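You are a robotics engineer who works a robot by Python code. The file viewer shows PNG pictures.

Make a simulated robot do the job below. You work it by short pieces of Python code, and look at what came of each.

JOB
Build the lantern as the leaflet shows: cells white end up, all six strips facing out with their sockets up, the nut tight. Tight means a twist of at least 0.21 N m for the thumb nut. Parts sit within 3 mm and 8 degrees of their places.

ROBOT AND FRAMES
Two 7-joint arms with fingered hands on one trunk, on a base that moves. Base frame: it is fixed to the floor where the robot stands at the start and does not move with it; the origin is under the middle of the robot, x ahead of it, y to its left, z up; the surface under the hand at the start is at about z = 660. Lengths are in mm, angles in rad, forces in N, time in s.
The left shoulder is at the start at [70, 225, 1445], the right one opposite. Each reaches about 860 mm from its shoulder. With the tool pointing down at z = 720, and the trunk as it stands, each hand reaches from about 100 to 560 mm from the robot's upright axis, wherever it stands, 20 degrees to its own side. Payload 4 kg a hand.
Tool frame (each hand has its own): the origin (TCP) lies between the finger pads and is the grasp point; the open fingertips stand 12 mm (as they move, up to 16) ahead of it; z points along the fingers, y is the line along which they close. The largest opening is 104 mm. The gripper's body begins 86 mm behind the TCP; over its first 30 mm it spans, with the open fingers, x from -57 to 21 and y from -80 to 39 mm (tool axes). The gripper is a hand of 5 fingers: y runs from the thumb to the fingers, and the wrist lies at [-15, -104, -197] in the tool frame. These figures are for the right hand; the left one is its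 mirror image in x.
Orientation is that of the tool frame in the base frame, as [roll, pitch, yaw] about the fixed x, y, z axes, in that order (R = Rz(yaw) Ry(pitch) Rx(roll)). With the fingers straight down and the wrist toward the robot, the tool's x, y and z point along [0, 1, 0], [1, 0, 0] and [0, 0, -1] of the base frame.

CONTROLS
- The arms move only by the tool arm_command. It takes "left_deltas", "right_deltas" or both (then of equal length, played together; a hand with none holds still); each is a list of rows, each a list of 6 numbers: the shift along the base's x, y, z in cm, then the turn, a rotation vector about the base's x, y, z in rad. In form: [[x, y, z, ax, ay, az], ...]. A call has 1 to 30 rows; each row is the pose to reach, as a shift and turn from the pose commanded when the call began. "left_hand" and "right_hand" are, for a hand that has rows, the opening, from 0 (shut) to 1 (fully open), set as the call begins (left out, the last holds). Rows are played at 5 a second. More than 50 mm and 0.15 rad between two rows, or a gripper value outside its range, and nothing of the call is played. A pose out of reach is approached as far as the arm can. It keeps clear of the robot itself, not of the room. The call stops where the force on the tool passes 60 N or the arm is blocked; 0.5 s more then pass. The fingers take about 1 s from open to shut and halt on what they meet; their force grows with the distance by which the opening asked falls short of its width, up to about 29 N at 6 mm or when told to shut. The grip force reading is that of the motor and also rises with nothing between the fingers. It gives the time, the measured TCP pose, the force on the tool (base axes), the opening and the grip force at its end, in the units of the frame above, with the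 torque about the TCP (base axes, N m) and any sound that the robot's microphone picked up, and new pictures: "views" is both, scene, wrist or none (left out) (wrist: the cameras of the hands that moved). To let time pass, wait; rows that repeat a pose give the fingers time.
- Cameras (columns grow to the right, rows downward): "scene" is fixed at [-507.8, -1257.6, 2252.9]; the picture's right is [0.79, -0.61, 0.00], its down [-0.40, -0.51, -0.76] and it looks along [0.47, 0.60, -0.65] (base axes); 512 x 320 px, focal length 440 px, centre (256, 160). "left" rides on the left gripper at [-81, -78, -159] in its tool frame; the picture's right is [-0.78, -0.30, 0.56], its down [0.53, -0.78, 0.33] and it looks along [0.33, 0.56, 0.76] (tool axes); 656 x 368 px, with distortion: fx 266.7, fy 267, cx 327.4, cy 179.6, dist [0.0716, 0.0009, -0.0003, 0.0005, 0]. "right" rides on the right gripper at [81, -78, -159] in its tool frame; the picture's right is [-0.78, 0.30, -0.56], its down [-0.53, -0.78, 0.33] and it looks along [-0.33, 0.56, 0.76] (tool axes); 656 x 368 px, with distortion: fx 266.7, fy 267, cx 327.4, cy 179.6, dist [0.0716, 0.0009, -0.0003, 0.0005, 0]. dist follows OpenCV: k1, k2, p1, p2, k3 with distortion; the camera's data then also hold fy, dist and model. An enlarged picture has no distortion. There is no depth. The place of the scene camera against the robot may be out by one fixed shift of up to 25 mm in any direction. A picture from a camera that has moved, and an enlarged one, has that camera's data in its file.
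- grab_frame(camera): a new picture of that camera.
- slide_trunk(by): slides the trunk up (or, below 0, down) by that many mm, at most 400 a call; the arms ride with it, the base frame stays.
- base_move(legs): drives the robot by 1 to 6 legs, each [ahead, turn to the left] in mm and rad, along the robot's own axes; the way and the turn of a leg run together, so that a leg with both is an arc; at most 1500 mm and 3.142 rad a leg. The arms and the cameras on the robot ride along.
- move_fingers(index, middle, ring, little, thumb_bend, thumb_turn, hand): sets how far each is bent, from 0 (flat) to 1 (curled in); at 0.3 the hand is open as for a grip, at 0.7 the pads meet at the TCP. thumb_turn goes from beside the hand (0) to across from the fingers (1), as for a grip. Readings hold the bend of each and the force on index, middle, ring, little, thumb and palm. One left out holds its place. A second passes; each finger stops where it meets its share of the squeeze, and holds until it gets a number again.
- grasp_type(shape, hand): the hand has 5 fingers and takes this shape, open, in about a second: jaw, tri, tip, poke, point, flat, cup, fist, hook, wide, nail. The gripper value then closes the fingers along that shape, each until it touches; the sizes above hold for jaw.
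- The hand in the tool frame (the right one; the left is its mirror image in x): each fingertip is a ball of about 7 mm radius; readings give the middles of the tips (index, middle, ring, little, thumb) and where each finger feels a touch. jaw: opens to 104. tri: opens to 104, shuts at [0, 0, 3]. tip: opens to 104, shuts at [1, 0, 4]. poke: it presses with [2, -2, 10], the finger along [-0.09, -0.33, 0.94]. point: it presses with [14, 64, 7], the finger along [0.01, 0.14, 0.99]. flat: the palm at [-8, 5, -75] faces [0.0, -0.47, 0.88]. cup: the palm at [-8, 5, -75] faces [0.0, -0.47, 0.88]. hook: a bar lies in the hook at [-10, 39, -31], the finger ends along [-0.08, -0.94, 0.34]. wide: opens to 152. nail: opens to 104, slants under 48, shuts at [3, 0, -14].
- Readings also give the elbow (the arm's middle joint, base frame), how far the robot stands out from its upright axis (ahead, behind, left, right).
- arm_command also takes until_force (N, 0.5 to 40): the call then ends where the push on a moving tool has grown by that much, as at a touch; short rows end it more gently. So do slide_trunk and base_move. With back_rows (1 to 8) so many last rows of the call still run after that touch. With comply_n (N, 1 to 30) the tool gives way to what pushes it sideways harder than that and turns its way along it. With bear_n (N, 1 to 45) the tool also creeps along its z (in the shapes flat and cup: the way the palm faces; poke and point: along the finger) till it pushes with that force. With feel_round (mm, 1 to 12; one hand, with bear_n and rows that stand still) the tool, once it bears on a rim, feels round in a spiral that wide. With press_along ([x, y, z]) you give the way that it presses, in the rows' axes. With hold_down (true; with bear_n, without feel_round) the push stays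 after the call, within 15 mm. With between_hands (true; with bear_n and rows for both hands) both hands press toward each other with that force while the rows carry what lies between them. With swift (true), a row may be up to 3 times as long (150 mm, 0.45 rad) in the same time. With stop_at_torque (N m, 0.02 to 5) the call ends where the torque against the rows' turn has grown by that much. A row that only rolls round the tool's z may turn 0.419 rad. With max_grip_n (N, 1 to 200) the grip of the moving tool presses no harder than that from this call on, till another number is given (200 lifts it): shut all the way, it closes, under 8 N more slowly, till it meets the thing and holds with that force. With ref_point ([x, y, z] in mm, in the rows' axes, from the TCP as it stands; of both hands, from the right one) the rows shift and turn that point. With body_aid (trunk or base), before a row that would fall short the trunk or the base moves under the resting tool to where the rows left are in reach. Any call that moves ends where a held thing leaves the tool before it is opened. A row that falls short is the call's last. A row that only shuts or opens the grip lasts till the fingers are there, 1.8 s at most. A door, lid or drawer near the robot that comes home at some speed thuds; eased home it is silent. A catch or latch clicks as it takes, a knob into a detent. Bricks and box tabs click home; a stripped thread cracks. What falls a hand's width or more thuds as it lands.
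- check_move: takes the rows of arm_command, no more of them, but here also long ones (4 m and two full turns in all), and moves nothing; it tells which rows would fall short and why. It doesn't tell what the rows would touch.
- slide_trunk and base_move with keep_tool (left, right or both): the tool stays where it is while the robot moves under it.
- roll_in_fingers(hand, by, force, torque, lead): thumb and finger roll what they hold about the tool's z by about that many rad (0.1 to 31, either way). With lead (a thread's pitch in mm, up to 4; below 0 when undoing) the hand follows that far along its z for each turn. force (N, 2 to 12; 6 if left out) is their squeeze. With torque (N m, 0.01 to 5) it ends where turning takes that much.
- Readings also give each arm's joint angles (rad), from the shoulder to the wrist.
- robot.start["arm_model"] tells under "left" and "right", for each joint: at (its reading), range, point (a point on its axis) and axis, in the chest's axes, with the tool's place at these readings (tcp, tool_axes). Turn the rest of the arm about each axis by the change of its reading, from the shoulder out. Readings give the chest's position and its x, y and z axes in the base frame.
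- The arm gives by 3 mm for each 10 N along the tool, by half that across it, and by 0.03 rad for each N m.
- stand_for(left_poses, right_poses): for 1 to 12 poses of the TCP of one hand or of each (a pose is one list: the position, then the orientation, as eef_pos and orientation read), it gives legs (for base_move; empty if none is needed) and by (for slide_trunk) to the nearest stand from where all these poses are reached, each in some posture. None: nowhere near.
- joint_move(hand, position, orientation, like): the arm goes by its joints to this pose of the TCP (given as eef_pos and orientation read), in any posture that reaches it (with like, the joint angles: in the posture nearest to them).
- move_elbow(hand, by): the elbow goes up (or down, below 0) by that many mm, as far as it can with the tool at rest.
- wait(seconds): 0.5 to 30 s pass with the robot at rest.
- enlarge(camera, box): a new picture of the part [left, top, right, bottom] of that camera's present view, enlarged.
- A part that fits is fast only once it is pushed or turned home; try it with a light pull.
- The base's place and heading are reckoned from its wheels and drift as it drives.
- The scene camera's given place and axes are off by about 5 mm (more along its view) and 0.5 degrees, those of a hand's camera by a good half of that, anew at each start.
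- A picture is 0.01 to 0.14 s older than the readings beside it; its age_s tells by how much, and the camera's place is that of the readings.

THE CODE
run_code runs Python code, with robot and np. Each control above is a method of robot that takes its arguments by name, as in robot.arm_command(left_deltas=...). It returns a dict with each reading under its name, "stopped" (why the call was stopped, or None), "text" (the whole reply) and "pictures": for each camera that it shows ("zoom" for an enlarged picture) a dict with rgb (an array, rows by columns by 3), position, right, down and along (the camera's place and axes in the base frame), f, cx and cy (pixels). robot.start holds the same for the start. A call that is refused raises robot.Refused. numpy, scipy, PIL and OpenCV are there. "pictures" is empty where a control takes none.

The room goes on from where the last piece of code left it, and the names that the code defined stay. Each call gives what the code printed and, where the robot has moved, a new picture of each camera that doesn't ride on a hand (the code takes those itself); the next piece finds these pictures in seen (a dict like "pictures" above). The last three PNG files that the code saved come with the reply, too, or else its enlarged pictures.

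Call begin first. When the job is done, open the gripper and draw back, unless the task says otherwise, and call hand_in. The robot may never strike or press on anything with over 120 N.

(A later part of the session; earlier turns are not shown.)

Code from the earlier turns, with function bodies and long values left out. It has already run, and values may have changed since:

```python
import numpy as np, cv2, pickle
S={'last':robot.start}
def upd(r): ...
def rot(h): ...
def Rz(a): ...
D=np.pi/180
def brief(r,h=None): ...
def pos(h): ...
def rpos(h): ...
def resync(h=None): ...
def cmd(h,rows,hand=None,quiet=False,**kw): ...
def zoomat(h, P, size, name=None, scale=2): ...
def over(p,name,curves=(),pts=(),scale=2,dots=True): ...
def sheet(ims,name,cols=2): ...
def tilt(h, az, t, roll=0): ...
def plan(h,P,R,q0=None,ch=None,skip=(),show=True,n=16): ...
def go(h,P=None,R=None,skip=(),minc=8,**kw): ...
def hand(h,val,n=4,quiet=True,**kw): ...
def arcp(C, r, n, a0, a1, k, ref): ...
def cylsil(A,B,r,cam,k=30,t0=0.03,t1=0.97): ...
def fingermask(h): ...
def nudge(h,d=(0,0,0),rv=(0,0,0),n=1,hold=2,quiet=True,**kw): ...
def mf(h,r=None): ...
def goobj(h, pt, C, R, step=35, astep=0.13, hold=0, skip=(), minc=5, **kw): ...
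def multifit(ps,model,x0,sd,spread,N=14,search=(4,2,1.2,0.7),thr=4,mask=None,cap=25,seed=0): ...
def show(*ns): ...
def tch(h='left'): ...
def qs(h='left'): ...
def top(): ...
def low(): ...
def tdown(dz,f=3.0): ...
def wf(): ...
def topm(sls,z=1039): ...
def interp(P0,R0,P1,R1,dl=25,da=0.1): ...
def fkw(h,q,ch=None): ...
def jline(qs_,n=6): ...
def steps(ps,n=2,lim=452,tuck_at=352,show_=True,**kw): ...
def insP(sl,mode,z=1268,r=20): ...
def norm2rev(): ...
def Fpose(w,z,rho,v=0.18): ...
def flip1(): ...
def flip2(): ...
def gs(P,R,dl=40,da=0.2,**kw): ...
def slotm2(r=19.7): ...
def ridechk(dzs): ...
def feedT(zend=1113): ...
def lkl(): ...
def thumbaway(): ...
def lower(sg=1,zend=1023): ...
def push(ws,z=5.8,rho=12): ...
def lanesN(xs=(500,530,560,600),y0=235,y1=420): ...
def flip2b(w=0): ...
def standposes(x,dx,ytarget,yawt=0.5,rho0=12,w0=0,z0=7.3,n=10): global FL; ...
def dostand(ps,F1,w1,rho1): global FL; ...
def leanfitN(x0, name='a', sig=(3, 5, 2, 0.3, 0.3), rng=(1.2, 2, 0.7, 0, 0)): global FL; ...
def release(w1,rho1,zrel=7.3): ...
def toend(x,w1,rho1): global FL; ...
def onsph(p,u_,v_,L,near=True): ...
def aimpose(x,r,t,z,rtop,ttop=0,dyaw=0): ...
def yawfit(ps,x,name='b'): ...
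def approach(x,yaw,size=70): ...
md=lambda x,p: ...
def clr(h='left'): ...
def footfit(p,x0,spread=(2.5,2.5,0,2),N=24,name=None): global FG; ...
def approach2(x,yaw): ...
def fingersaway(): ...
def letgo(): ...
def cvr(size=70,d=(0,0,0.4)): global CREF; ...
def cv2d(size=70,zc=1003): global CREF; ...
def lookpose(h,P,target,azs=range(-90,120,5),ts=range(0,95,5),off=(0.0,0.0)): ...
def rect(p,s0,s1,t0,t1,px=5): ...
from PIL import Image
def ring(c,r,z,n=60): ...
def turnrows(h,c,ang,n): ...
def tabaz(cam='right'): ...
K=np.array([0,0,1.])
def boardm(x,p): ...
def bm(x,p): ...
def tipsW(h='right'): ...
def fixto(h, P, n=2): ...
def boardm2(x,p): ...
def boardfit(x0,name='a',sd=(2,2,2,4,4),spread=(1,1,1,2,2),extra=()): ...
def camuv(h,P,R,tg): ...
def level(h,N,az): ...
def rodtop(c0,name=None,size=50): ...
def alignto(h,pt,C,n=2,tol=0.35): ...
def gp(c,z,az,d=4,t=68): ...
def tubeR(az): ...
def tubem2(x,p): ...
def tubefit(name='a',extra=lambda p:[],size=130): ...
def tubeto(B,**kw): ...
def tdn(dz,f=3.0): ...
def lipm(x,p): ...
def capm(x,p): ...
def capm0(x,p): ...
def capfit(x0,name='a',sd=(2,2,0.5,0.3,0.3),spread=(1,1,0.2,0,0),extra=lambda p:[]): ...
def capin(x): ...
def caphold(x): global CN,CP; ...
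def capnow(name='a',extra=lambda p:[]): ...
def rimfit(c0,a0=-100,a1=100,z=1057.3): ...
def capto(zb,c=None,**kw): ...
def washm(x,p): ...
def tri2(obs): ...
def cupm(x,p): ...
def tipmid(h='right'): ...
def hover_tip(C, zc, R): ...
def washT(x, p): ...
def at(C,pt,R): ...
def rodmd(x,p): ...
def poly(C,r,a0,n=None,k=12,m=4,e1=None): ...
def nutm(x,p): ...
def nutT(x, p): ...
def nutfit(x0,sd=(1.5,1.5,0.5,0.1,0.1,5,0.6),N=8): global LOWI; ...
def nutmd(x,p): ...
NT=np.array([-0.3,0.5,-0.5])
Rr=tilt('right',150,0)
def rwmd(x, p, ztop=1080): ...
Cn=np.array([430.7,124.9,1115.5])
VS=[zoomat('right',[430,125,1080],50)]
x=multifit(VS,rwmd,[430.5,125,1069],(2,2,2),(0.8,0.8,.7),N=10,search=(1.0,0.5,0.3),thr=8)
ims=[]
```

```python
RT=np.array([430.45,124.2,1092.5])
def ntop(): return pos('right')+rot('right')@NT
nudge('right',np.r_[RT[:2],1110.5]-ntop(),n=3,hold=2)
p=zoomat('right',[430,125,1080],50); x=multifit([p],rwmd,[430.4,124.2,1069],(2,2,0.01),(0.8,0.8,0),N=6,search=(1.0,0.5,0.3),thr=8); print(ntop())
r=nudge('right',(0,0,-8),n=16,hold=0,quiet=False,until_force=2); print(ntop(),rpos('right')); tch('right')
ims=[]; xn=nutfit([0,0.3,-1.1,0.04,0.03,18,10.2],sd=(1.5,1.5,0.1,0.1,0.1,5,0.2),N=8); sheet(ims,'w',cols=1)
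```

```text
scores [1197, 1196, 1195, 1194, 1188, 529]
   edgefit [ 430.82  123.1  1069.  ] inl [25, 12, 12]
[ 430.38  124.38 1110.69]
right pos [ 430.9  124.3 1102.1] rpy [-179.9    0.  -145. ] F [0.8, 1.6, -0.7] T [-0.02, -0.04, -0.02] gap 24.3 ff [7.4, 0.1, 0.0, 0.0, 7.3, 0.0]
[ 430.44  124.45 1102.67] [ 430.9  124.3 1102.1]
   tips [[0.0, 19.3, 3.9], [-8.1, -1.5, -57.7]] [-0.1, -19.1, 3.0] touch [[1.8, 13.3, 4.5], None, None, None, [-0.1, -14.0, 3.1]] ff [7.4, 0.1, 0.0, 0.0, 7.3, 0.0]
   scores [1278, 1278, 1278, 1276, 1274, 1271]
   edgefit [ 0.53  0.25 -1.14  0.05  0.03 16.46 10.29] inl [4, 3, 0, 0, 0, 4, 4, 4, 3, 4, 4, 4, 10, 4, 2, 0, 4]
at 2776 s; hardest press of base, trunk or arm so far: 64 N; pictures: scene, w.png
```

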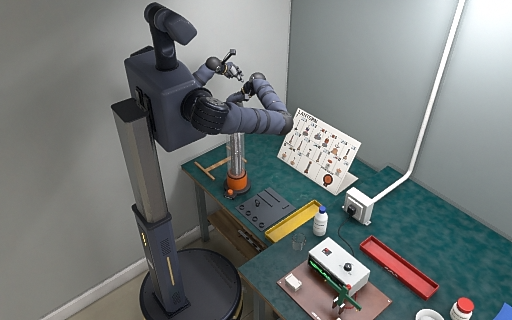

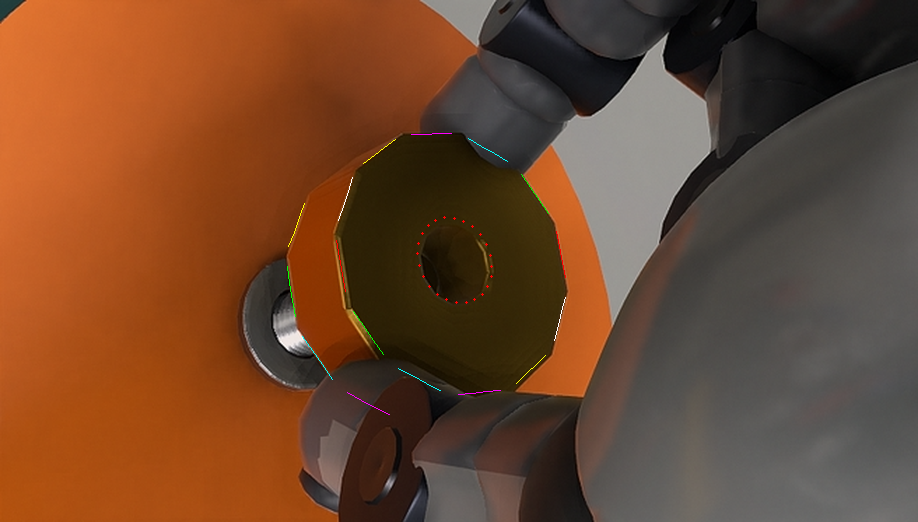

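```python
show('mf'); print(mf('right'))
nudge('right',rot('right')@np.array([0.5,-0.15,0]),n=1,hold=2); print(mf('right'))
r=nudge('right',(0,0,-6),n=14,hold=0,quiet=False,until_force=2); print(ntop(),rpos('right')); tch('right'); print(mf('right'))
ims=[]; xn=nutfit([0.3,0.3,-1.1,0.04,0.03,17,10.2],sd=(1.5,1.5,0.1,0.1,0.1,5,0.2),N=8); sheet(ims,'w',cols=1)
```

```text
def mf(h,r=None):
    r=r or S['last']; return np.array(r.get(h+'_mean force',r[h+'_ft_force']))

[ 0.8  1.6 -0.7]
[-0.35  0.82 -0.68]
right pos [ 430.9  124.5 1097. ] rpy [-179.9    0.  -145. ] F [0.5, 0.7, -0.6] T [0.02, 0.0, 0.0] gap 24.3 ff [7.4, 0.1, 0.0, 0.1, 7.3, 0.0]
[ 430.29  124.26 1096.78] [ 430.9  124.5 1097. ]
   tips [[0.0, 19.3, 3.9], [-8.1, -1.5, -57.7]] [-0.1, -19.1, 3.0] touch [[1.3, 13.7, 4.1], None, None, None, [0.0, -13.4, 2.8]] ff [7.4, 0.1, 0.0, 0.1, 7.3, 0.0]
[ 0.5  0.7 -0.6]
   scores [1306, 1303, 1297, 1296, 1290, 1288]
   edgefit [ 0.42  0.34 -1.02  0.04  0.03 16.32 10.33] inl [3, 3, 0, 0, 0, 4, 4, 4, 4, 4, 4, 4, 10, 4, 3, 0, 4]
at 2780 s; hardest press of base, trunk or arm so far: 64 N; pictures: scene, w.png
```

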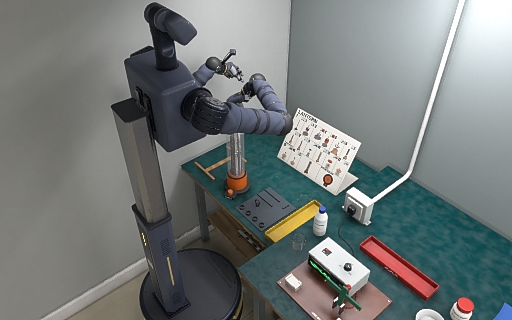

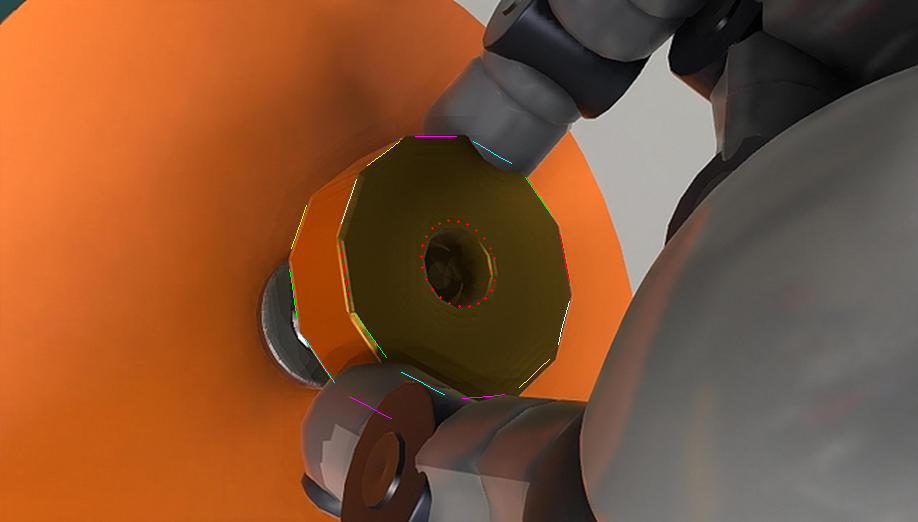

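```python
r=nudge('right',(0,0,-14),n=28,hold=0,quiet=False,until_force=2); print(ntop(),rpos('right')); tch('right'); print(mf('right'))
ims=[]; xn=nutfit([0.3,0.3,-1.1,0.04,0.03,17,10.2],sd=(1.5,1.5,0.1,0.1,0.1,5,0.2),N=8); sheet(ims,'w',cols=1)
```

```text
right pos [ 430.9  123.4 1087.7] rpy [-179.9    0.  -145. ] F [0.7, 1.9, -0.7] T [-0.01, 0.03, -0.01] gap 24.5 ff [7.8, 0.1, 0.1, 0.0, 6.9, 0.0]
   STOPPED: stopped in row 20 (right hand): the force on the tool changed by as much as was asked; the commanded pose now lies on the row's line, as far along as the tool got
[ 430.29  124.26 1088.2 ] [ 430.9  123.4 1087.7]
   tips [[0.0, 19.3, 3.9], [-8.1, -1.5, -57.7]] [-0.1, -19.1, 3.0] touch [[0.9, 13.4, 4.4], None, None, None, [-0.3, -13.9, 3.0]] ff [7.8, 0.1, 0.1, 0.0, 6.9, 0.0]
[ 0.7  1.9 -0.7]
   scores [1264, 1256, 1255, 1251, 1237, 1234]
   edgefit [ 0.05  0.4  -1.1   0.04  0.03 16.8  10.33] inl [3, 3, 0, 0, 0, 4, 4, 4, 2, 4, 4, 4, 11, 4, 2, 0, 4]
at 2784 s; hardest press of base, trunk or arm so far: 64 N; pictures: scene, w.png
```

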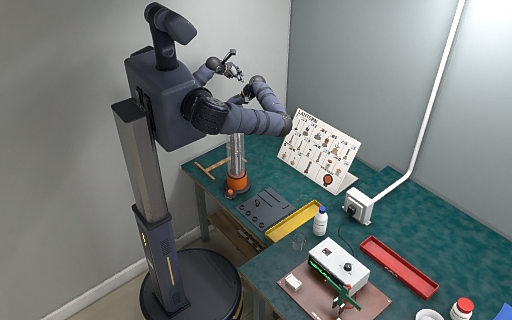

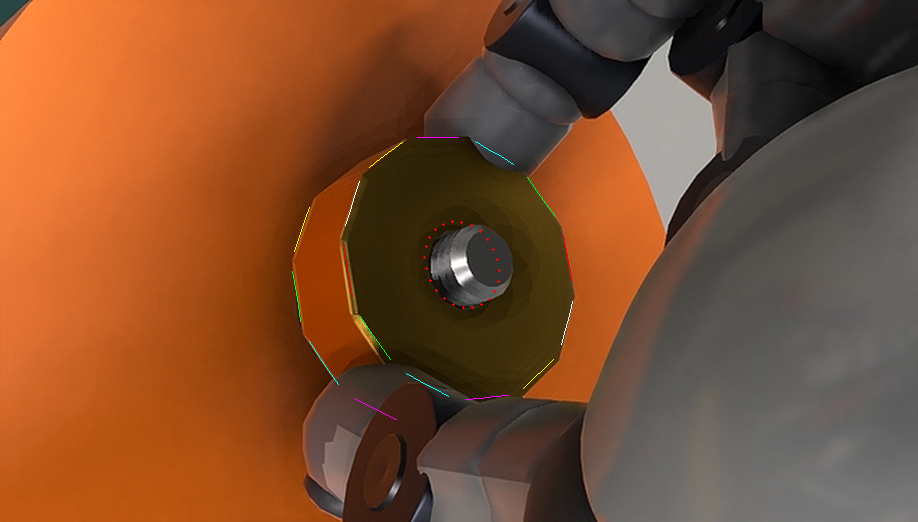

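```python
r=upd(robot.wait(seconds=1.0)); print(mf('right'),rpos('right'))
r=cmd('right',[[0]*6]*8,bear_n=2.5,quiet=False); print(mf('right')); tch('right'); print(ntop(), r['text'][-300:])
ims=[]; xn=nutfit([0.1,0.3,-1.1,0.04,0.03,17,10.2],sd=(1.5,1.5,0.1,0.1,0.1,5,0.2),N=8); sheet(ims,'w',cols=1)
```

```text
[ 1.19  1.53 -0.88] [ 430.9  123.4 1087.7]
right pos [ 429.6  123.8 1087. ] rpy [-179.9    0.1 -145. ] F [1.9, 1.4, 2.1] T [0.02, 0.0, -0.02] gap 24.7 ff [7.9, 0.0, 0.0, 0.1, 7.5, 0.1]
[1.37 1.45 2.03]
   tips [[0.0, 19.3, 3.9], [-8.1, -1.5, -57.7]] [-0.1, -19.1, 3.0] touch [[0.8, 14.4, 4.4], None, None, None, [0.0, -14.9, 2.3]] ff [7.9, 0.0, 0.0, 0.1, 7.5, 0.1]
[ 429.56  124.38 1087.5 ] left (down, up): [-938.0, 2.0]
robot x, y, heading: [22.2, -3.7, -0.005]
stands out: [612.0, 270.0, 397.0, 308.0]
chest position: [27.8, -1.0, 1443.1]
chest axes: [[1.0, -0.0031, -0.0002], [0.0031, 1.0, -0.0004], [0.0002, 0.0004, 1.0]]
hardest press of base, trunk or arm so far: 64 N
stops so far: 6
   scores [1255, 1254, 1252, 1248, 1247, 1245]
   edgefit [-0.46  0.59 -1.12  0.05  0.02 16.58 10.43] inl [4, 2, 0, 0, 0, 4, 4, 4, 1, 4, 4, 4, 12, 4, 2, 0, 4]
at 2787 s; hardest press of base, trunk or arm so far: 64 N; pictures: scene, w.png
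```

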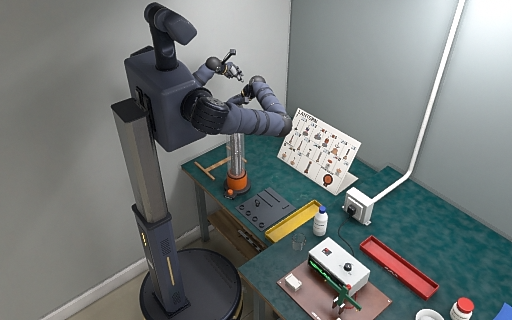

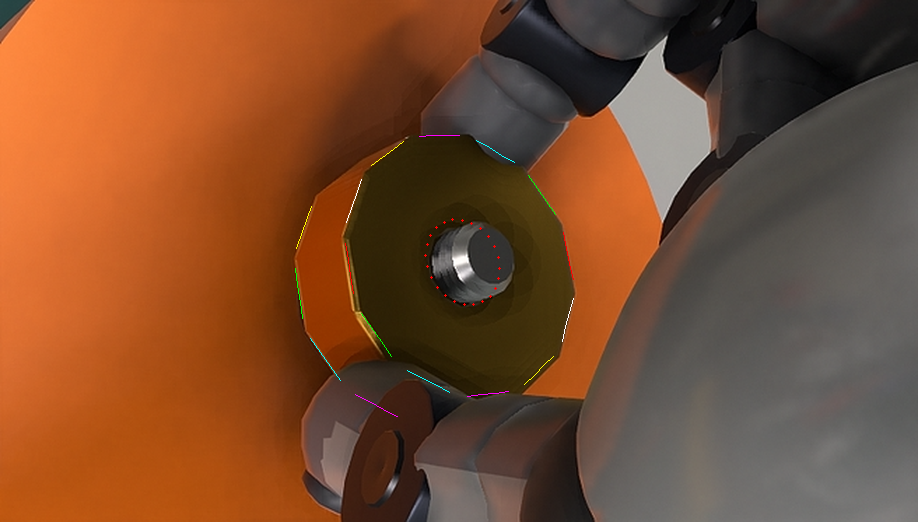

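```python
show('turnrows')
nudge('right',(0.35,0.35,0),n=1,hold=3); print(mf('right'))
def tq(h='right'): return np.array(S['last'][h+'_wrist_torque'])
def azr(h='right'): x=rot(h)[:,0]; return np.degrees(np.arctan2(x[1],x[0]))%360
def wturn(deg,n,lead=1.25,hold=2,**kw):
    c=rot('right')@np.array([NT[0],NT[1],0]); rows=[]
    for k in range(1,n+1):
        a=-deg*D*k/n; d=c-Rz(a)@c+np.array([0,0,a/(2*np.pi)*lead]); rows.append(list(d/10)+[0,0,a])
    r=cmd('right',rows+[rows[-1]]*hold,quiet=True,**kw)
    print('az %.1f'%azr(),rpos('right'),'F',mf('right'),'T',tq(),'ff',r['right_finger forces'],r['stopped']); return r
for k in range(4): 
    r=wturn(30,5,stop_at_torque=0.12)
    if r['stopped']: break
ims=[]; xn=nutfit([0.1,0.3,-1.1,0.04,0.03,17,10.2],sd=(1.5,1.5,0.1,0.1,0.1,5,0.2),N=8); sheet(ims,'w',cols=1)
```

```text
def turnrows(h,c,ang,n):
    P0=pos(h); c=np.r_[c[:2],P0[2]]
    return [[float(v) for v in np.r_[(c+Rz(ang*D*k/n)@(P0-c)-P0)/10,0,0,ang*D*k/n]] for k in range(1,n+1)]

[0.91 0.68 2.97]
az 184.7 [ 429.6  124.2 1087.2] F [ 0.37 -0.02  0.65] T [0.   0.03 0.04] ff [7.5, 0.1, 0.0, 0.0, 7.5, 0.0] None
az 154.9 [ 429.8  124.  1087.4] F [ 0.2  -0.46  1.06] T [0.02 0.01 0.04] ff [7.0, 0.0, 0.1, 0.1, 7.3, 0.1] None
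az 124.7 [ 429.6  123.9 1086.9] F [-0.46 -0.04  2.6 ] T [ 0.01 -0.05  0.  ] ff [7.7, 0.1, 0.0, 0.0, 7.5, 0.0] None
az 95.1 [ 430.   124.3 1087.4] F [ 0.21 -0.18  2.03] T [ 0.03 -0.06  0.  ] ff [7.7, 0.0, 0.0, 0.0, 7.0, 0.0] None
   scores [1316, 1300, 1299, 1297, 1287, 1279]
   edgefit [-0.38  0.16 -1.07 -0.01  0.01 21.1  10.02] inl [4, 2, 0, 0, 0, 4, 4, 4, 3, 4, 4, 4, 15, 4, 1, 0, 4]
at 2794 s; hardest press of base, trunk or arm so far: 64 N; pictures: scene, w.png
```

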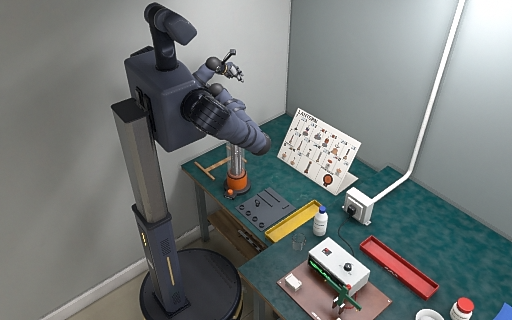

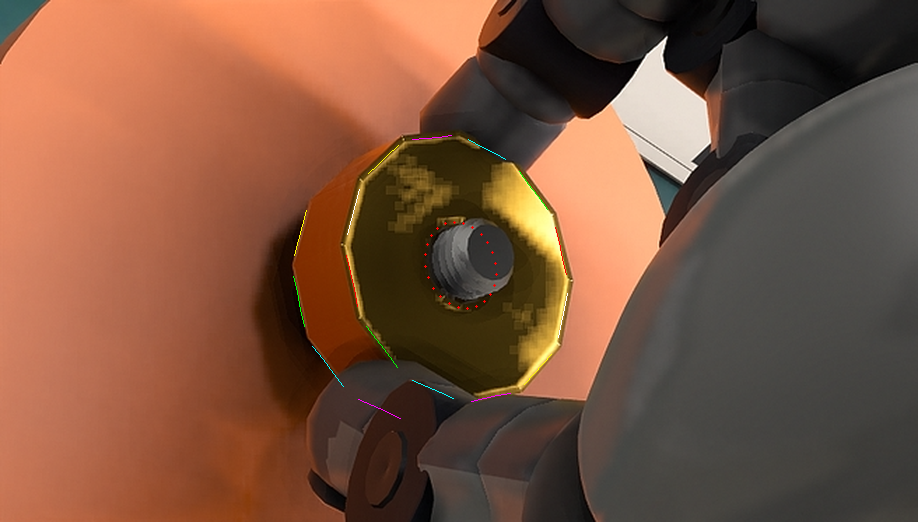

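```python
def roll(by,**kw):
    r=upd(robot.roll_in_fingers(hand='right',by=by,**kw)); resync('right'); brief(r,'right')
    for l in r['text'].split('\n'):
        if 'roll' in l.lower() or 'sound' in l or 'heard' in l: print('   ',l)
    return r
def nutw(x,p): # world: centre xy, top z, angle, protrusion
    C=np.array(x[:3]); return poly(C,14.6,x[3])+[arcp(C+K*x[4],2.95,K,0,345,24,p['position'])]
def nutwfit(x0,sp=(0.6,0.6,0,15,1.0),N=16,sd=(1.5,1.5,0.02,8,1.5)):
    p=zoomat('right',np.array(x0[:3]),45); m=fingermask('right')
    x=multifit([p],nutw,x0,sd,sp,N=N,search=(1.2,0.8,0.5),mask=m); ims.append(over(p,None,nutw(x,p),scale=1.4)); return x
ims=[]; x0=nutwfit([430.3,124.2,1088,15,4.3])
r=roll(6.3,force=6,torque=0.1,lead=1.25); tch('right')
x1=nutwfit([430.3,124.2,1087,15,5.3]); sheet(ims,'w')
```

```text
scores [1347, 1347, 1343, 1342, 1338, 1332]
   edgefit [ 429.76  124.42 1087.99   -0.32    5.67] inl [2, 4, 4, 4, 4, 1, 0, 0, 0, 4, 4, 4, 24]
right pos [ 430.3  125.4 1085.8] rpy [-179.7   -0.1   95.1] F [1.0, 0.5, 0.1] T [-0.01, 0.01, 0.02] gap 31.0 ff [0.0, 0.0, 0.0, 0.0, 0.0, 0.1]
    fingers rolled: 6.266
   tips [[4.1, 22.9, 4.0], [-8.0, -2.1, -51.8]] [-5.1, -23.1, 2.9] touch None ff [0.0, 0.0, 0.0, 0.0, 0.0, 0.1]
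   scores [1549, 1507, 1504, 1495, 1478, 1458]
   edgefit [ 431.32  124.65 1087.      5.57    6.21] inl [3, 2, 4, 4, 4, 4, 4, 0, 2, 4, 4, 4, 24]
at 2813 s; hardest press of base, trunk or arm so far: 64 N; pictures: scene, w.png
```

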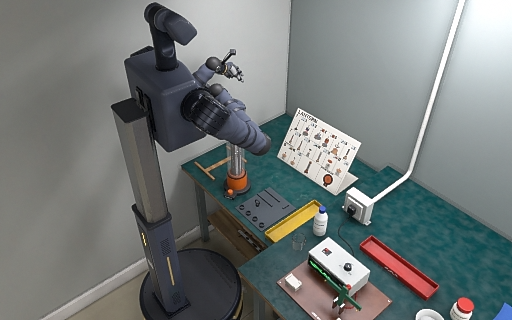

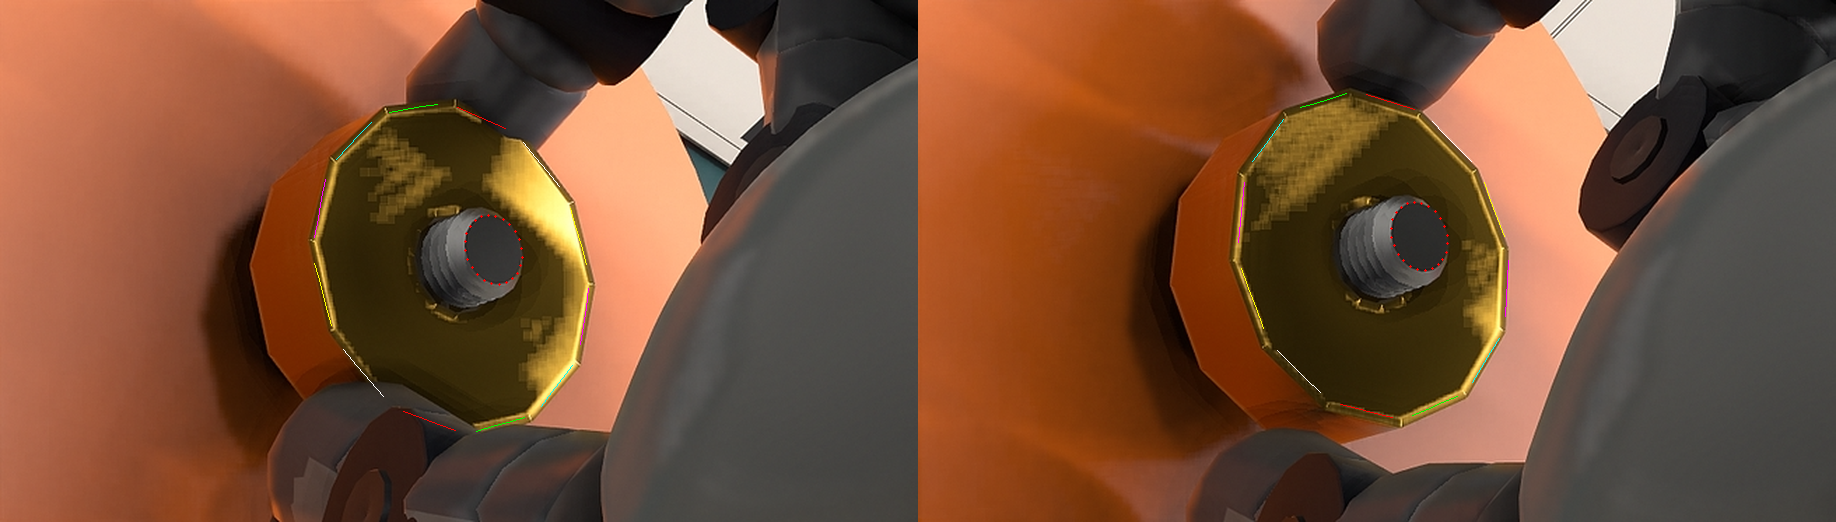

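```python
ims=[]
r=roll(12.6,force=6,torque=0.1,lead=1.25); tch('right'); print(r['text'][:300] if r['stopped'] else '')
x1=nutwfit([430.6,124.4,1085.5,15,7.5]); sheet(ims,'w',cols=1)
```

```text
right pos [ 430.6  125.2 1081.8] rpy [-179.7   -0.1   95.1] F [-0.4, 0.0, -0.4] T [0.04, 0.01, -0.02] gap 32.7 ff [0.0, 0.0, 0.1, 0.0, 0.1, 0.0]
    fingers rolled: 12.636
   tips [[8.1, 22.8, 4.4], [-9.5, -4.4, -50.5]] [-7.2, -23.3, 2.6] touch None ff [0.0, 0.0, 0.1, 0.0, 0.1, 0.0]

   scores [1487, 1485, 1480, 1477, 1473, 1470]
   edgefit [ 429.8   125.72 1085.5   -10.06    9.11] inl [4, 4, 0, 4, 4, 4, 0, 3, 0, 2, 4, 4, 24]
at 2852 s; hardest press of base, trunk or arm so far: 64 N; pictures: scene, w.png
```

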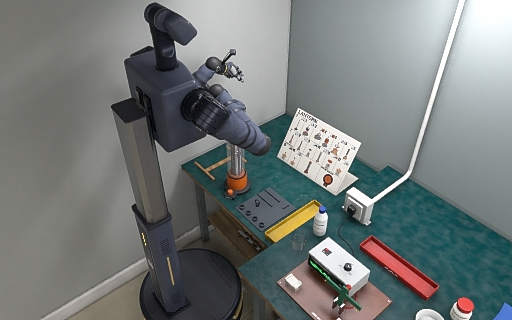

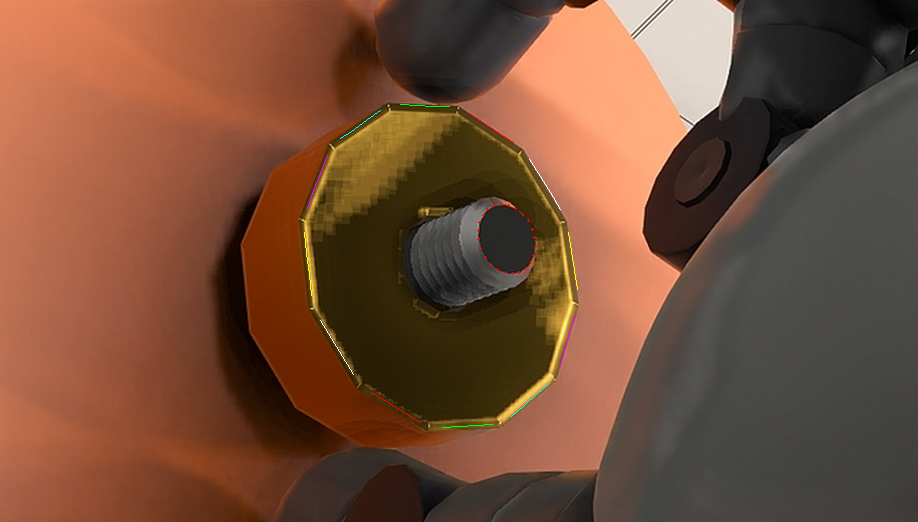

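```python
ims=[]
r=roll(4.0,force=6,torque=0.1,lead=1.25); tch('right'); print(r['stopped'])
x1=nutwfit([430.3,124.4,1084,15,9.3]); sheet(ims,'w',cols=1)
```

```text
right pos [ 431.5  124.4 1080.7] rpy [ 179.6   -0.6 -167.9] F [0.3, 0.0, 0.6] T [-0.03, -0.01, 0.04] gap 37.4 ff [0.8, 0.0, 0.0, 0.0, 0.1, 0.0]
   STOPPED: the twist at the wrist rose to the torque asked for
    fingers rolled: 2.391
   tips [[-0.2, 23.0, 4.7], [-8.7, -2.1, -58.9]] [-1.9, -26.6, 1.9] touch [[2.8, 25.8, 12.0], None, None, None, None] ff [0.8, 0.0, 0.0, 0.0, 0.1, 0.0]
the twist at the wrist rose to the torque asked for
   scores [1220, 985, 957, 930, 919, 913]
   edgefit [ 432.14  124.69 1084.01   52.92    9.53] inl [4, 4, 1, 0, 0, 4, 4, 4, 4, 0, 2, 4, 24]
at 2886 s; hardest press of base, trunk or arm so far: 64 N; pictures: scene, w.png
```

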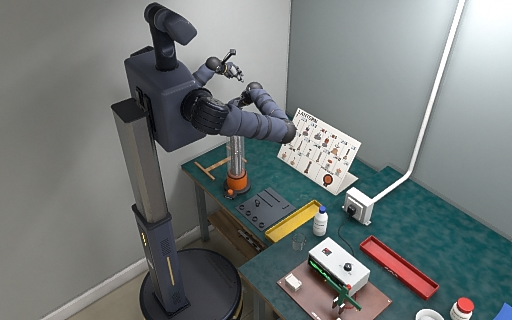

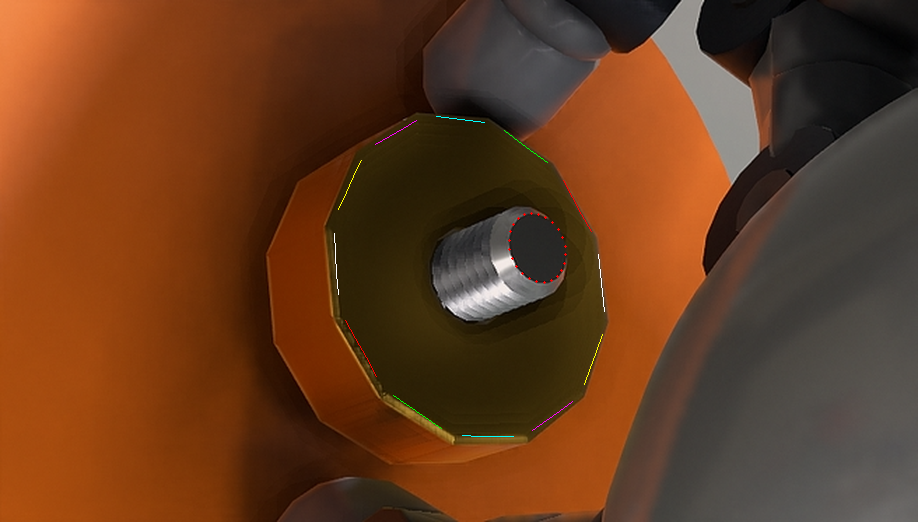

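```python
hand('right',0.38,n=4,max_grip_n=200)
d=np.array([0,0,2.0]); nudge('right',d,n=2,hold=1)
go('right',pos('right'),tilt('right',188,0),skip=('rod','cap','tube','board','core','strips'),hold=3); tch('right')
def tqm(n=8):
    T=[];F=[]
    for k in range(n):
        upd(robot.wait(seconds=0.5)); T.append(tq()); F.append(mf('right'))
    T=np.array(T); return T.mean(0),T[:,2].std(),np.mean(F,0)
print(tqm(10))
ims=[]; x1=nutwfit([431,124.4,1084,23,9.4],sp=(0.6,0.6,0,4,0.5),N=10)
Tp=pos('right')+np.array(S['last']['right_fingertips'])[[0,4]]@rot('right').T
print('rel',(x1[:3]-Tp.mean(0))@rot('right'), pos('right'),rpos('right')); sheet(ims,'w',cols=1)
```

```text
right pos [ 430.1  123.8 1082. ] rpy [-179.7   -0.1 -172. ] F [-0.2, 0.7, -0.3] T [-0.01, 0.01, -0.01] gap 38.8 ff [0.0, 0.0, 0.0, 0.0, 0.0, 0.0]
    elbow [382.8, -277.3, 1278.5] pred [ 378. -276. 1278.] q [ 1.04  0.21 -1.43  1.62  1.29 -1.01 -0.41] {}
   tips [[0.1, 27.2, 3.7], [-9.1, -3.8, -46.4]] [0.5, -27.6, 3.8] touch None ff [0.0, 0.0, 0.0, 0.0, 0.0, 0.0]
(array([-0.01, -0.02,  0.  ]), np.float64(0.014), array([ 0.03,  0.05, -0.04]))
   scores [1357, 1342, 1340, 1338, 1337, 1336]
   edgefit [ 431.13  124.31 1084.     24.83    9.46] inl [4, 4, 4, 4, 1, 0, 4, 4, 4, 4, 0, 3, 24]
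rel [-0.62 -0.24 -5.35] [ 430.75  124.7  1082.4 ] [ 430.1  123.7 1082. ]
at 2894 s; hardest press of base, trunk or arm so far: 64 N; pictures: scene, w.png
```

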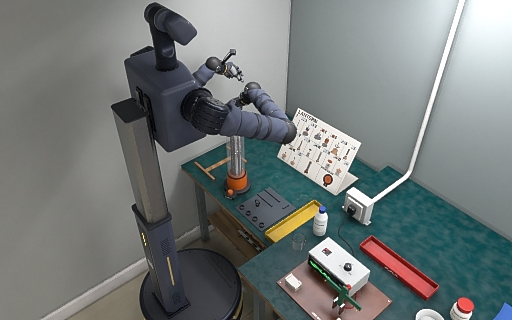

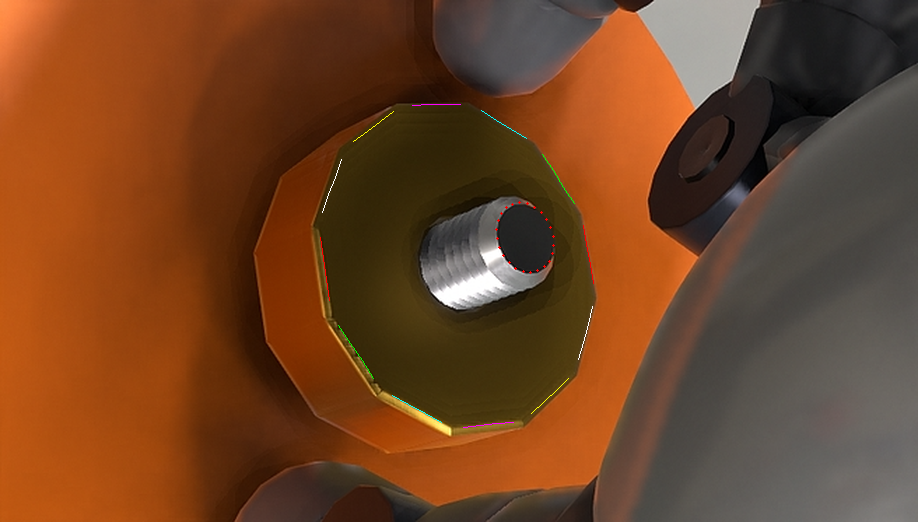

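```python
nudge('right',rot('right')@np.array([-0.4,-0.2,0]),n=1,hold=1)
r=hand('right',0,n=10,quiet=False,max_grip_n=6); tch('right')
r=hand('right',0,n=6,quiet=False,max_grip_n=20); tch('right'); print(tqm(3))
NT=np.array([0,0,-1.6]); LOG=[]
for k in range(4):
    r=wturn(4,3,hold=1,stop_at_torque=0.2); t=tqm(3); LOG.append((azr(),t[0][2])); print('      mean Tz %.3f'%t[0][2],t[2])
    if t[0][2]>0.2 or r['stopped']: break
tch('right')
ims=[]; x2=nutwfit([x1[0],x1[1],1084,x1[3]-8,9.45],sp=(0.6,0.6,0,6,0.3),N=10); sheet(ims,'w',cols=1)
```

```text
right pos [ 430.1  124.1 1081.6] rpy [-179.7   -0.1 -172. ] F [-0.5, -0.1, -0.4] T [-0.02, -0.01, 0.02] gap 21.9 ff [6.8, 0.0, 0.0, 0.1, 5.9, 0.1]
   tips [[-0.3, 17.9, 4.1], [-7.9, -3.3, -59.4]] [0.1, -21.0, 2.4] touch [[-1.2, 12.9, 3.8], None, None, None, [0.1, -14.8, 2.5]] ff [6.8, 0.0, 0.0, 0.1, 5.9, 0.1]
right pos [ 431.7  124.4 1082.5] rpy [-179.9    0.  -172.1] F [0.9, -0.1, 0.0] T [0.02, -0.03, -0.03] gap 19.7 ff [18.4, 0.0, 0.1, 0.1, 18.9, 0.0]
   tips [[1.7, 17.2, 3.8], [-8.1, -3.7, -58.4]] [0.8, -19.1, 3.6] touch [[2.2, 13.8, 4.0], None, None, None, [1.0, -14.2, 2.6]] ff [18.4, 0.0, 0.1, 0.1, 18.9, 0.0]
(array([0.02, 0.02, 0.01]), np.float64(0.07318166133366716), array([ 0.86, -0.28,  0.1 ]))
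az 184.4 [ 430.6  126.3 1082.4] F [0.  1.5 0.7] T [0.04 0.03 0.13] ff [20.8, 0.0, 0.0, 0.1, 19.4, 0.1] None
      mean Tz 0.137 [-0.53  2.4   0.17]
az 180.2 [ 431.3  124.2 1081.4] F [-1.2  0.4  0.4] T [ 0.01 -0.02  0.12] ff [20.3, 0.1, 0.1, 0.0, 19.6, 0.0] None
      mean Tz 0.120 [-0.21  0.22  0.63]
az 176.4 [ 430.8  124.1 1081.4] F [-0.9 -0.8  1. ] T [-0.01  0.03  0.15] ff [20.5, 0.0, 0.1, 0.0, 21.0, 0.1] None
      mean Tz 0.150 [-0.33 -0.47  0.23]
az 172.3 [ 430.8  124.1 1081.4] F [ 0.7 -0.8  1. ] T [0.02 0.01 0.16] ff [20.5, 0.0, 0.1, 0.0, 21.0, 0.0] None
      mean Tz 0.150 [ 0.43 -0.03  0.29]
   tips [[1.6, 16.8, 4.3], [-7.9, -2.9, -59.0]] [1.4, -19.3, 3.2] touch [[-0.5, 13.6, 3.8], None, None, None, [1.9, -15.1, 2.0]] ff [20.2, 0.1, 0.1, 0.1, 20.4, 0.0]
   scores [1101, 1091, 1088, 1075, 1073, 1070]
   edgefit [ 430.59  123.89 1084.     10.6     9.49] inl [4, 4, 1, 1, 1, 0, 4, 2, 0, 0, 0, 4, 24]
at 2910 s; hardest press of base, trunk or arm so far: 64 N; pictures: scene, w.png
```

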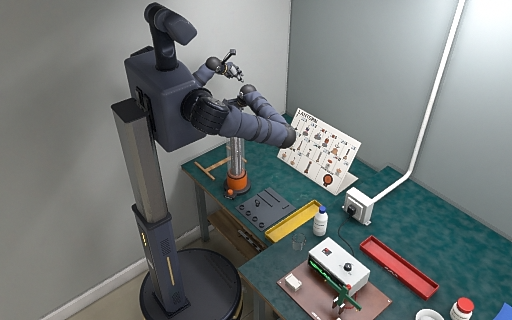

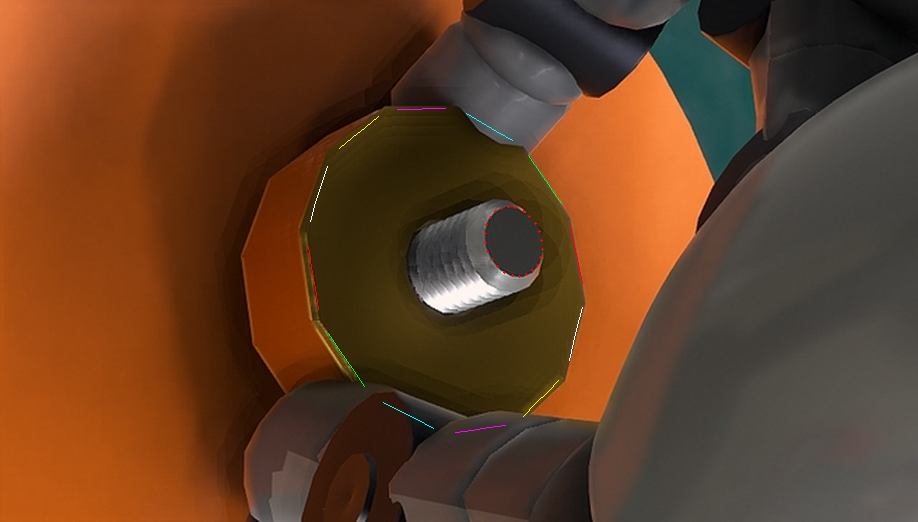

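```python
sb0=zoomat('scene',[400-4,110-23,690],220)
for k in range(9):
    r=wturn(7,3,hold=1,stop_at_torque=0.12); t=tqm(3); LOG.append((azr(),t[0][2])); print('      mean Tz %.3f'%t[0][2],t[2])
    if t[0][2]>0.27 or r['stopped']: break
tch('right')
sb1=zoomat('scene',[400-4,110-23,690],220)
ims=[Image.fromarray(sb0['rgb']),Image.fromarray(sb1['rgb'])]; x2=nutwfit([x2[0],x2[1],1084,(10.6+azr()-172.3)%30,9.55],sp=(0.6,0.6,0,6,0.3),N=10); sheet(ims,'w')
```

```text
az 165.2 [ 431.2  124.  1081.3] F [ 0.8 -1.6  1. ] T [ 0.02 -0.01  0.21] ff [20.7, 0.0, 0.0, 0.0, 20.8, 0.0] None
      mean Tz 0.137 [ 0.62 -0.05  0.64]
az 158.4 [ 431.   124.  1081.3] F [ 1.9 -0.3  1. ] T [-0.01  0.03  0.18] ff [21.0, 0.0, 0.0, 0.1, 21.1, 0.0] None
      mean Tz 0.147 [2.05 0.6  0.66]
az 151.3 [ 431.1  124.  1081.4] F [ 0.8 -0.6  0.5] T [-0.01  0.    0.16] ff [20.5, 0.1, 0.0, 0.0, 21.3, 0.0] None
      mean Tz 0.167 [ 1.21 -1.07  0.37]
az 144.3 [ 431.2  123.9 1081.5] F [ 0.6 -0.8  0.4] T [0.02 0.   0.2 ] ff [20.5, 0.0, 0.1, 0.1, 21.2, 0.0] None
      mean Tz 0.190 [-0.2  -0.43  0.12]
az 137.4 [ 431.4  123.7 1081.4] F [-0.3 -0.8  0.4] T [0.01 0.03 0.19] ff [20.7, 0.0, 0.0, 0.0, 21.1, 0.0] None
      mean Tz 0.193 [ 0.34 -0.92  0.01]
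az 130.3 [ 430.5  126.1 1081.4] F [ 1.3 -1.3 -0.2] T [ 0.   -0.02  0.2 ] ff [20.2, 0.1, 0.0, 0.1, 21.5, 0.0] None
      mean Tz 0.200 [ 1.   -1.62 -0.14]
az 123.5 [ 430.9  124.  1081.6] F [ 1.1 -1.5  1.2] T [-0.02 -0.04  0.22] ff [21.3, 0.1, 0.0, 0.1, 21.6, 0.0] None
      mean Tz 0.237 [ 1.12 -1.81  0.59]
az 116.4 [ 431.1  123.7 1081.5] F [ 1.2 -1.1  0.9] T [ 0.01 -0.05  0.29] ff [21.4, 0.0, 0.1, 0.0, 21.8, 0.0] None
      mean Tz 0.257 [ 1.15 -1.56  0.65]
az 109.7 [ 431.4  124.  1081.3] F [ 0.5 -1.5  0.8] T [ 0.01 -0.03  0.22] ff [20.7, 0.1, 0.0, 0.0, 21.2, 0.1] None
      mean Tz 0.227 [ 0.41 -1.44  0.25]
   tips [[1.6, 16.8, 4.3], [-7.9, -2.9, -59.0]] [2.4, -19.7, 2.5] touch [[0.0, 14.5, 3.3], None, None, None, [2.5, -15.1, 3.4]] ff [20.6, 0.0, 0.0, 0.0, 20.9, 0.1]
   scores [1249, 1248, 1230, 1226, 1200, 1196]
   edgefit [ 430.24  124.64 1084.      8.1     9.59] inl [2, 0, 4, 4, 4, 2, 0, 0, 0, 4, 4, 4, 24]
at 2932 s; hardest press of base, trunk or arm so far: 64 N; pictures: scene, w.png
```

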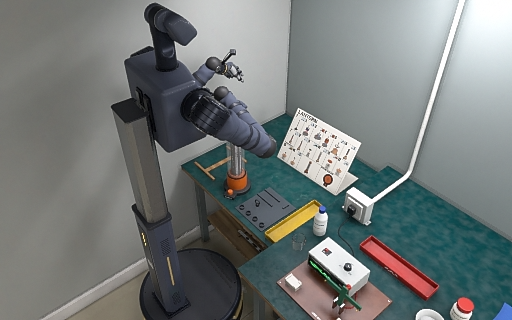

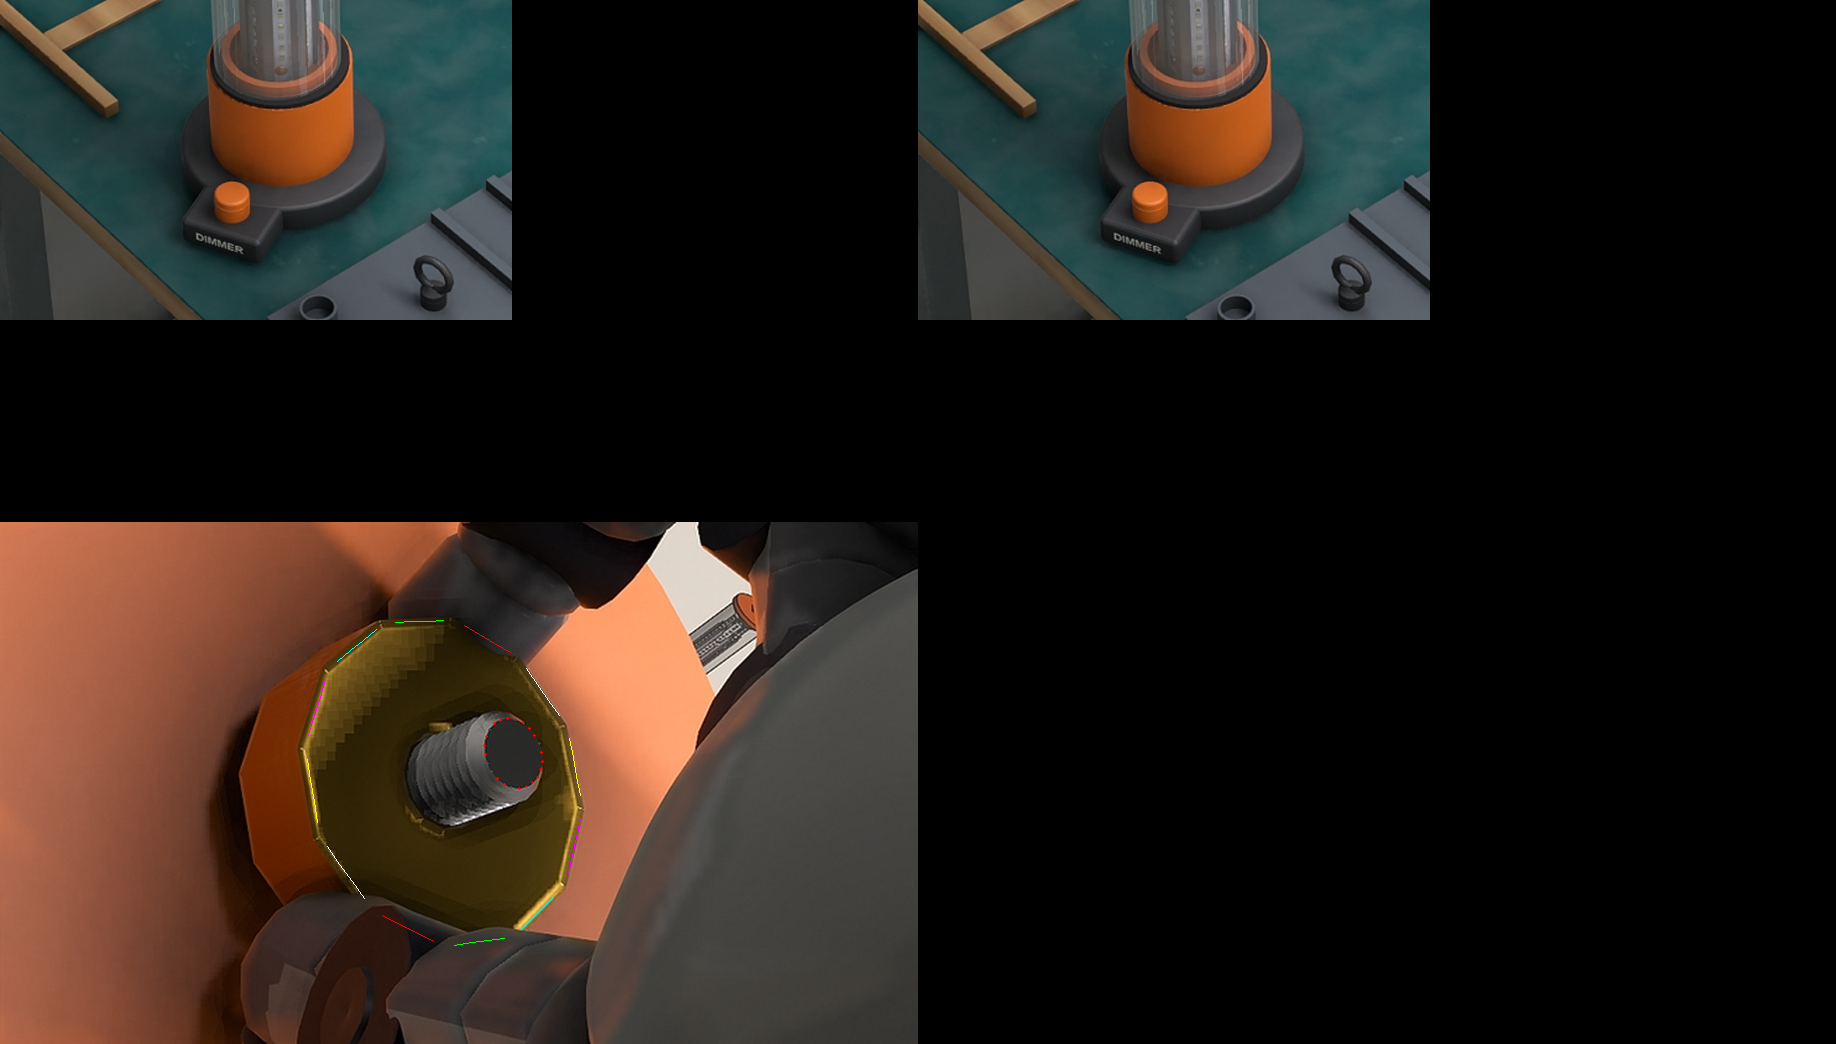

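```python
plan('right',pos('right'),tilt('right',70,0),skip=('rod','cap','tube','board','core','strips'))
nudge('right',(0.2,-0.35,0),n=1,hold=1)
for k in range(6):
    r=wturn(7,3,hold=1,stop_at_torque=0.15); t=tqm(5); LOG.append((azr(),t[0][2])); print('      mean Tz %.3f'%t[0][2],t[2])
    if t[0][2]>0.295 or r['stopped']: break
tch('right'); L=np.array(LOG); print(np.polyfit(L[:,0],L[:,1],1), np.polyval(np.polyfit(L[:,0],L[:,1],1),L[-1,0]))
ims=[]; x2=nutwfit([x2[0],x2[1],1084,(10.6+azr()-172.3)%30,9.65],sp=(0.6,0.6,0,6,0.3),N=10); print((10.6+azr()-172.3)%30); sheet(ims,'w',cols=1)
```

```text
plan right [ 430.92  124.31 1081.93] q [ 0.49 -0.24 -1.18  1.63 -0.31 -1.98  1.38] elb [ 252. -133. 1166.] err 0.000 marg 0.02 {}
az 102.5 [ 431.6  125.4 1082.6] F [-0.6 -1.1  1. ] T [ 0.03 -0.05  0.28] ff [22.4, 0.0, 0.0, 0.0, 22.9, 0.1] None
      mean Tz 0.322 [ 0.46 -0.69  0.19]
   tips [[1.6, 16.8, 4.3], [-7.9, -2.9, -59.0]] [0.1, -19.9, 3.0] touch [[0.2, 14.0, 4.5], None, None, None, [2.5, -15.0, 3.2]] ff [22.2, 0.0, 0.1, 0.0, 22.3, 0.1]
[-0.    0.47] 0.27253666434094764
   scores [1317, 1281, 1280, 1277, 1276, 1275]
   edgefit [ 430.12  124.23 1084.     16.81   10.13] inl [3, 3, 3, 3, 3, 1, 0, 0, 2, 3, 3, 4, 24]
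0.8021495489042394
at 2937 s; hardest press of base, trunk or arm so far: 64 N; pictures: scene, w.png
```

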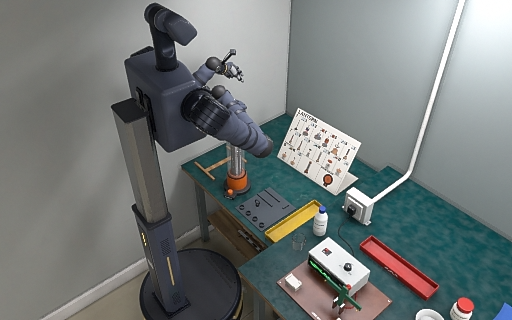

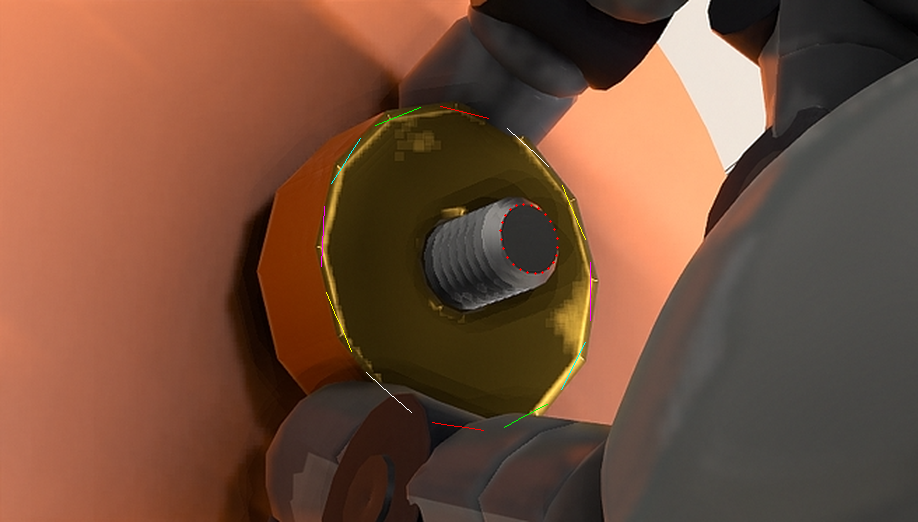

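```python
print(tqm(10))
r=wturn(3,3,hold=1,stop_at_torque=0.08); print(tqm(8)); tch('right')
ims=[]; x2=nutwfit([430.2,124.4,1084,(10.6+azr()-172.3)%30,9.65],sp=(0.4,0.4,0,2,0.2),N=10,sd=(1.5,1.5,0.02,3,1)); print((10.6+azr()-172.3)%30); sheet(ims,'w',cols=1)
```

```text
(array([ 0.01, -0.01,  0.31]), np.float64(0.016401219466856725), array([ 1.03, -2.17,  0.63]))
az 98.6 [ 436.2  126.6 1081. ] F [7.7 2.9 0.6] T [ 0.01 -0.02 -0.01] ff [18.5, 0.1, 0.0, 0.0, 0.0, 0.1] None
(array([ 0.02, -0.  , -0.  ]), np.float64(0.010532687216470448), array([5.52, 5.25, 1.92]))
   tips [[1.5, 6.5, 2.4], [-7.7, -2.2, -59.3]] [8.5, 4.4, -0.7] touch None ff [0.0, 0.0, 0.0, 0.0, 0.0, 0.0]
   scores [33, 31, 30, 29, 29, 29]
   edgefit [ 429.41  124.39 1084.     25.74   10.1 ] inl [0, 0, 0, 2, 0, 0, 0, 0, 0, 0, 0, 0, 0]
27.192515439580077
at 2948 s; hardest press of base, trunk or arm so far: 64 N; pictures: scene, w.png
```

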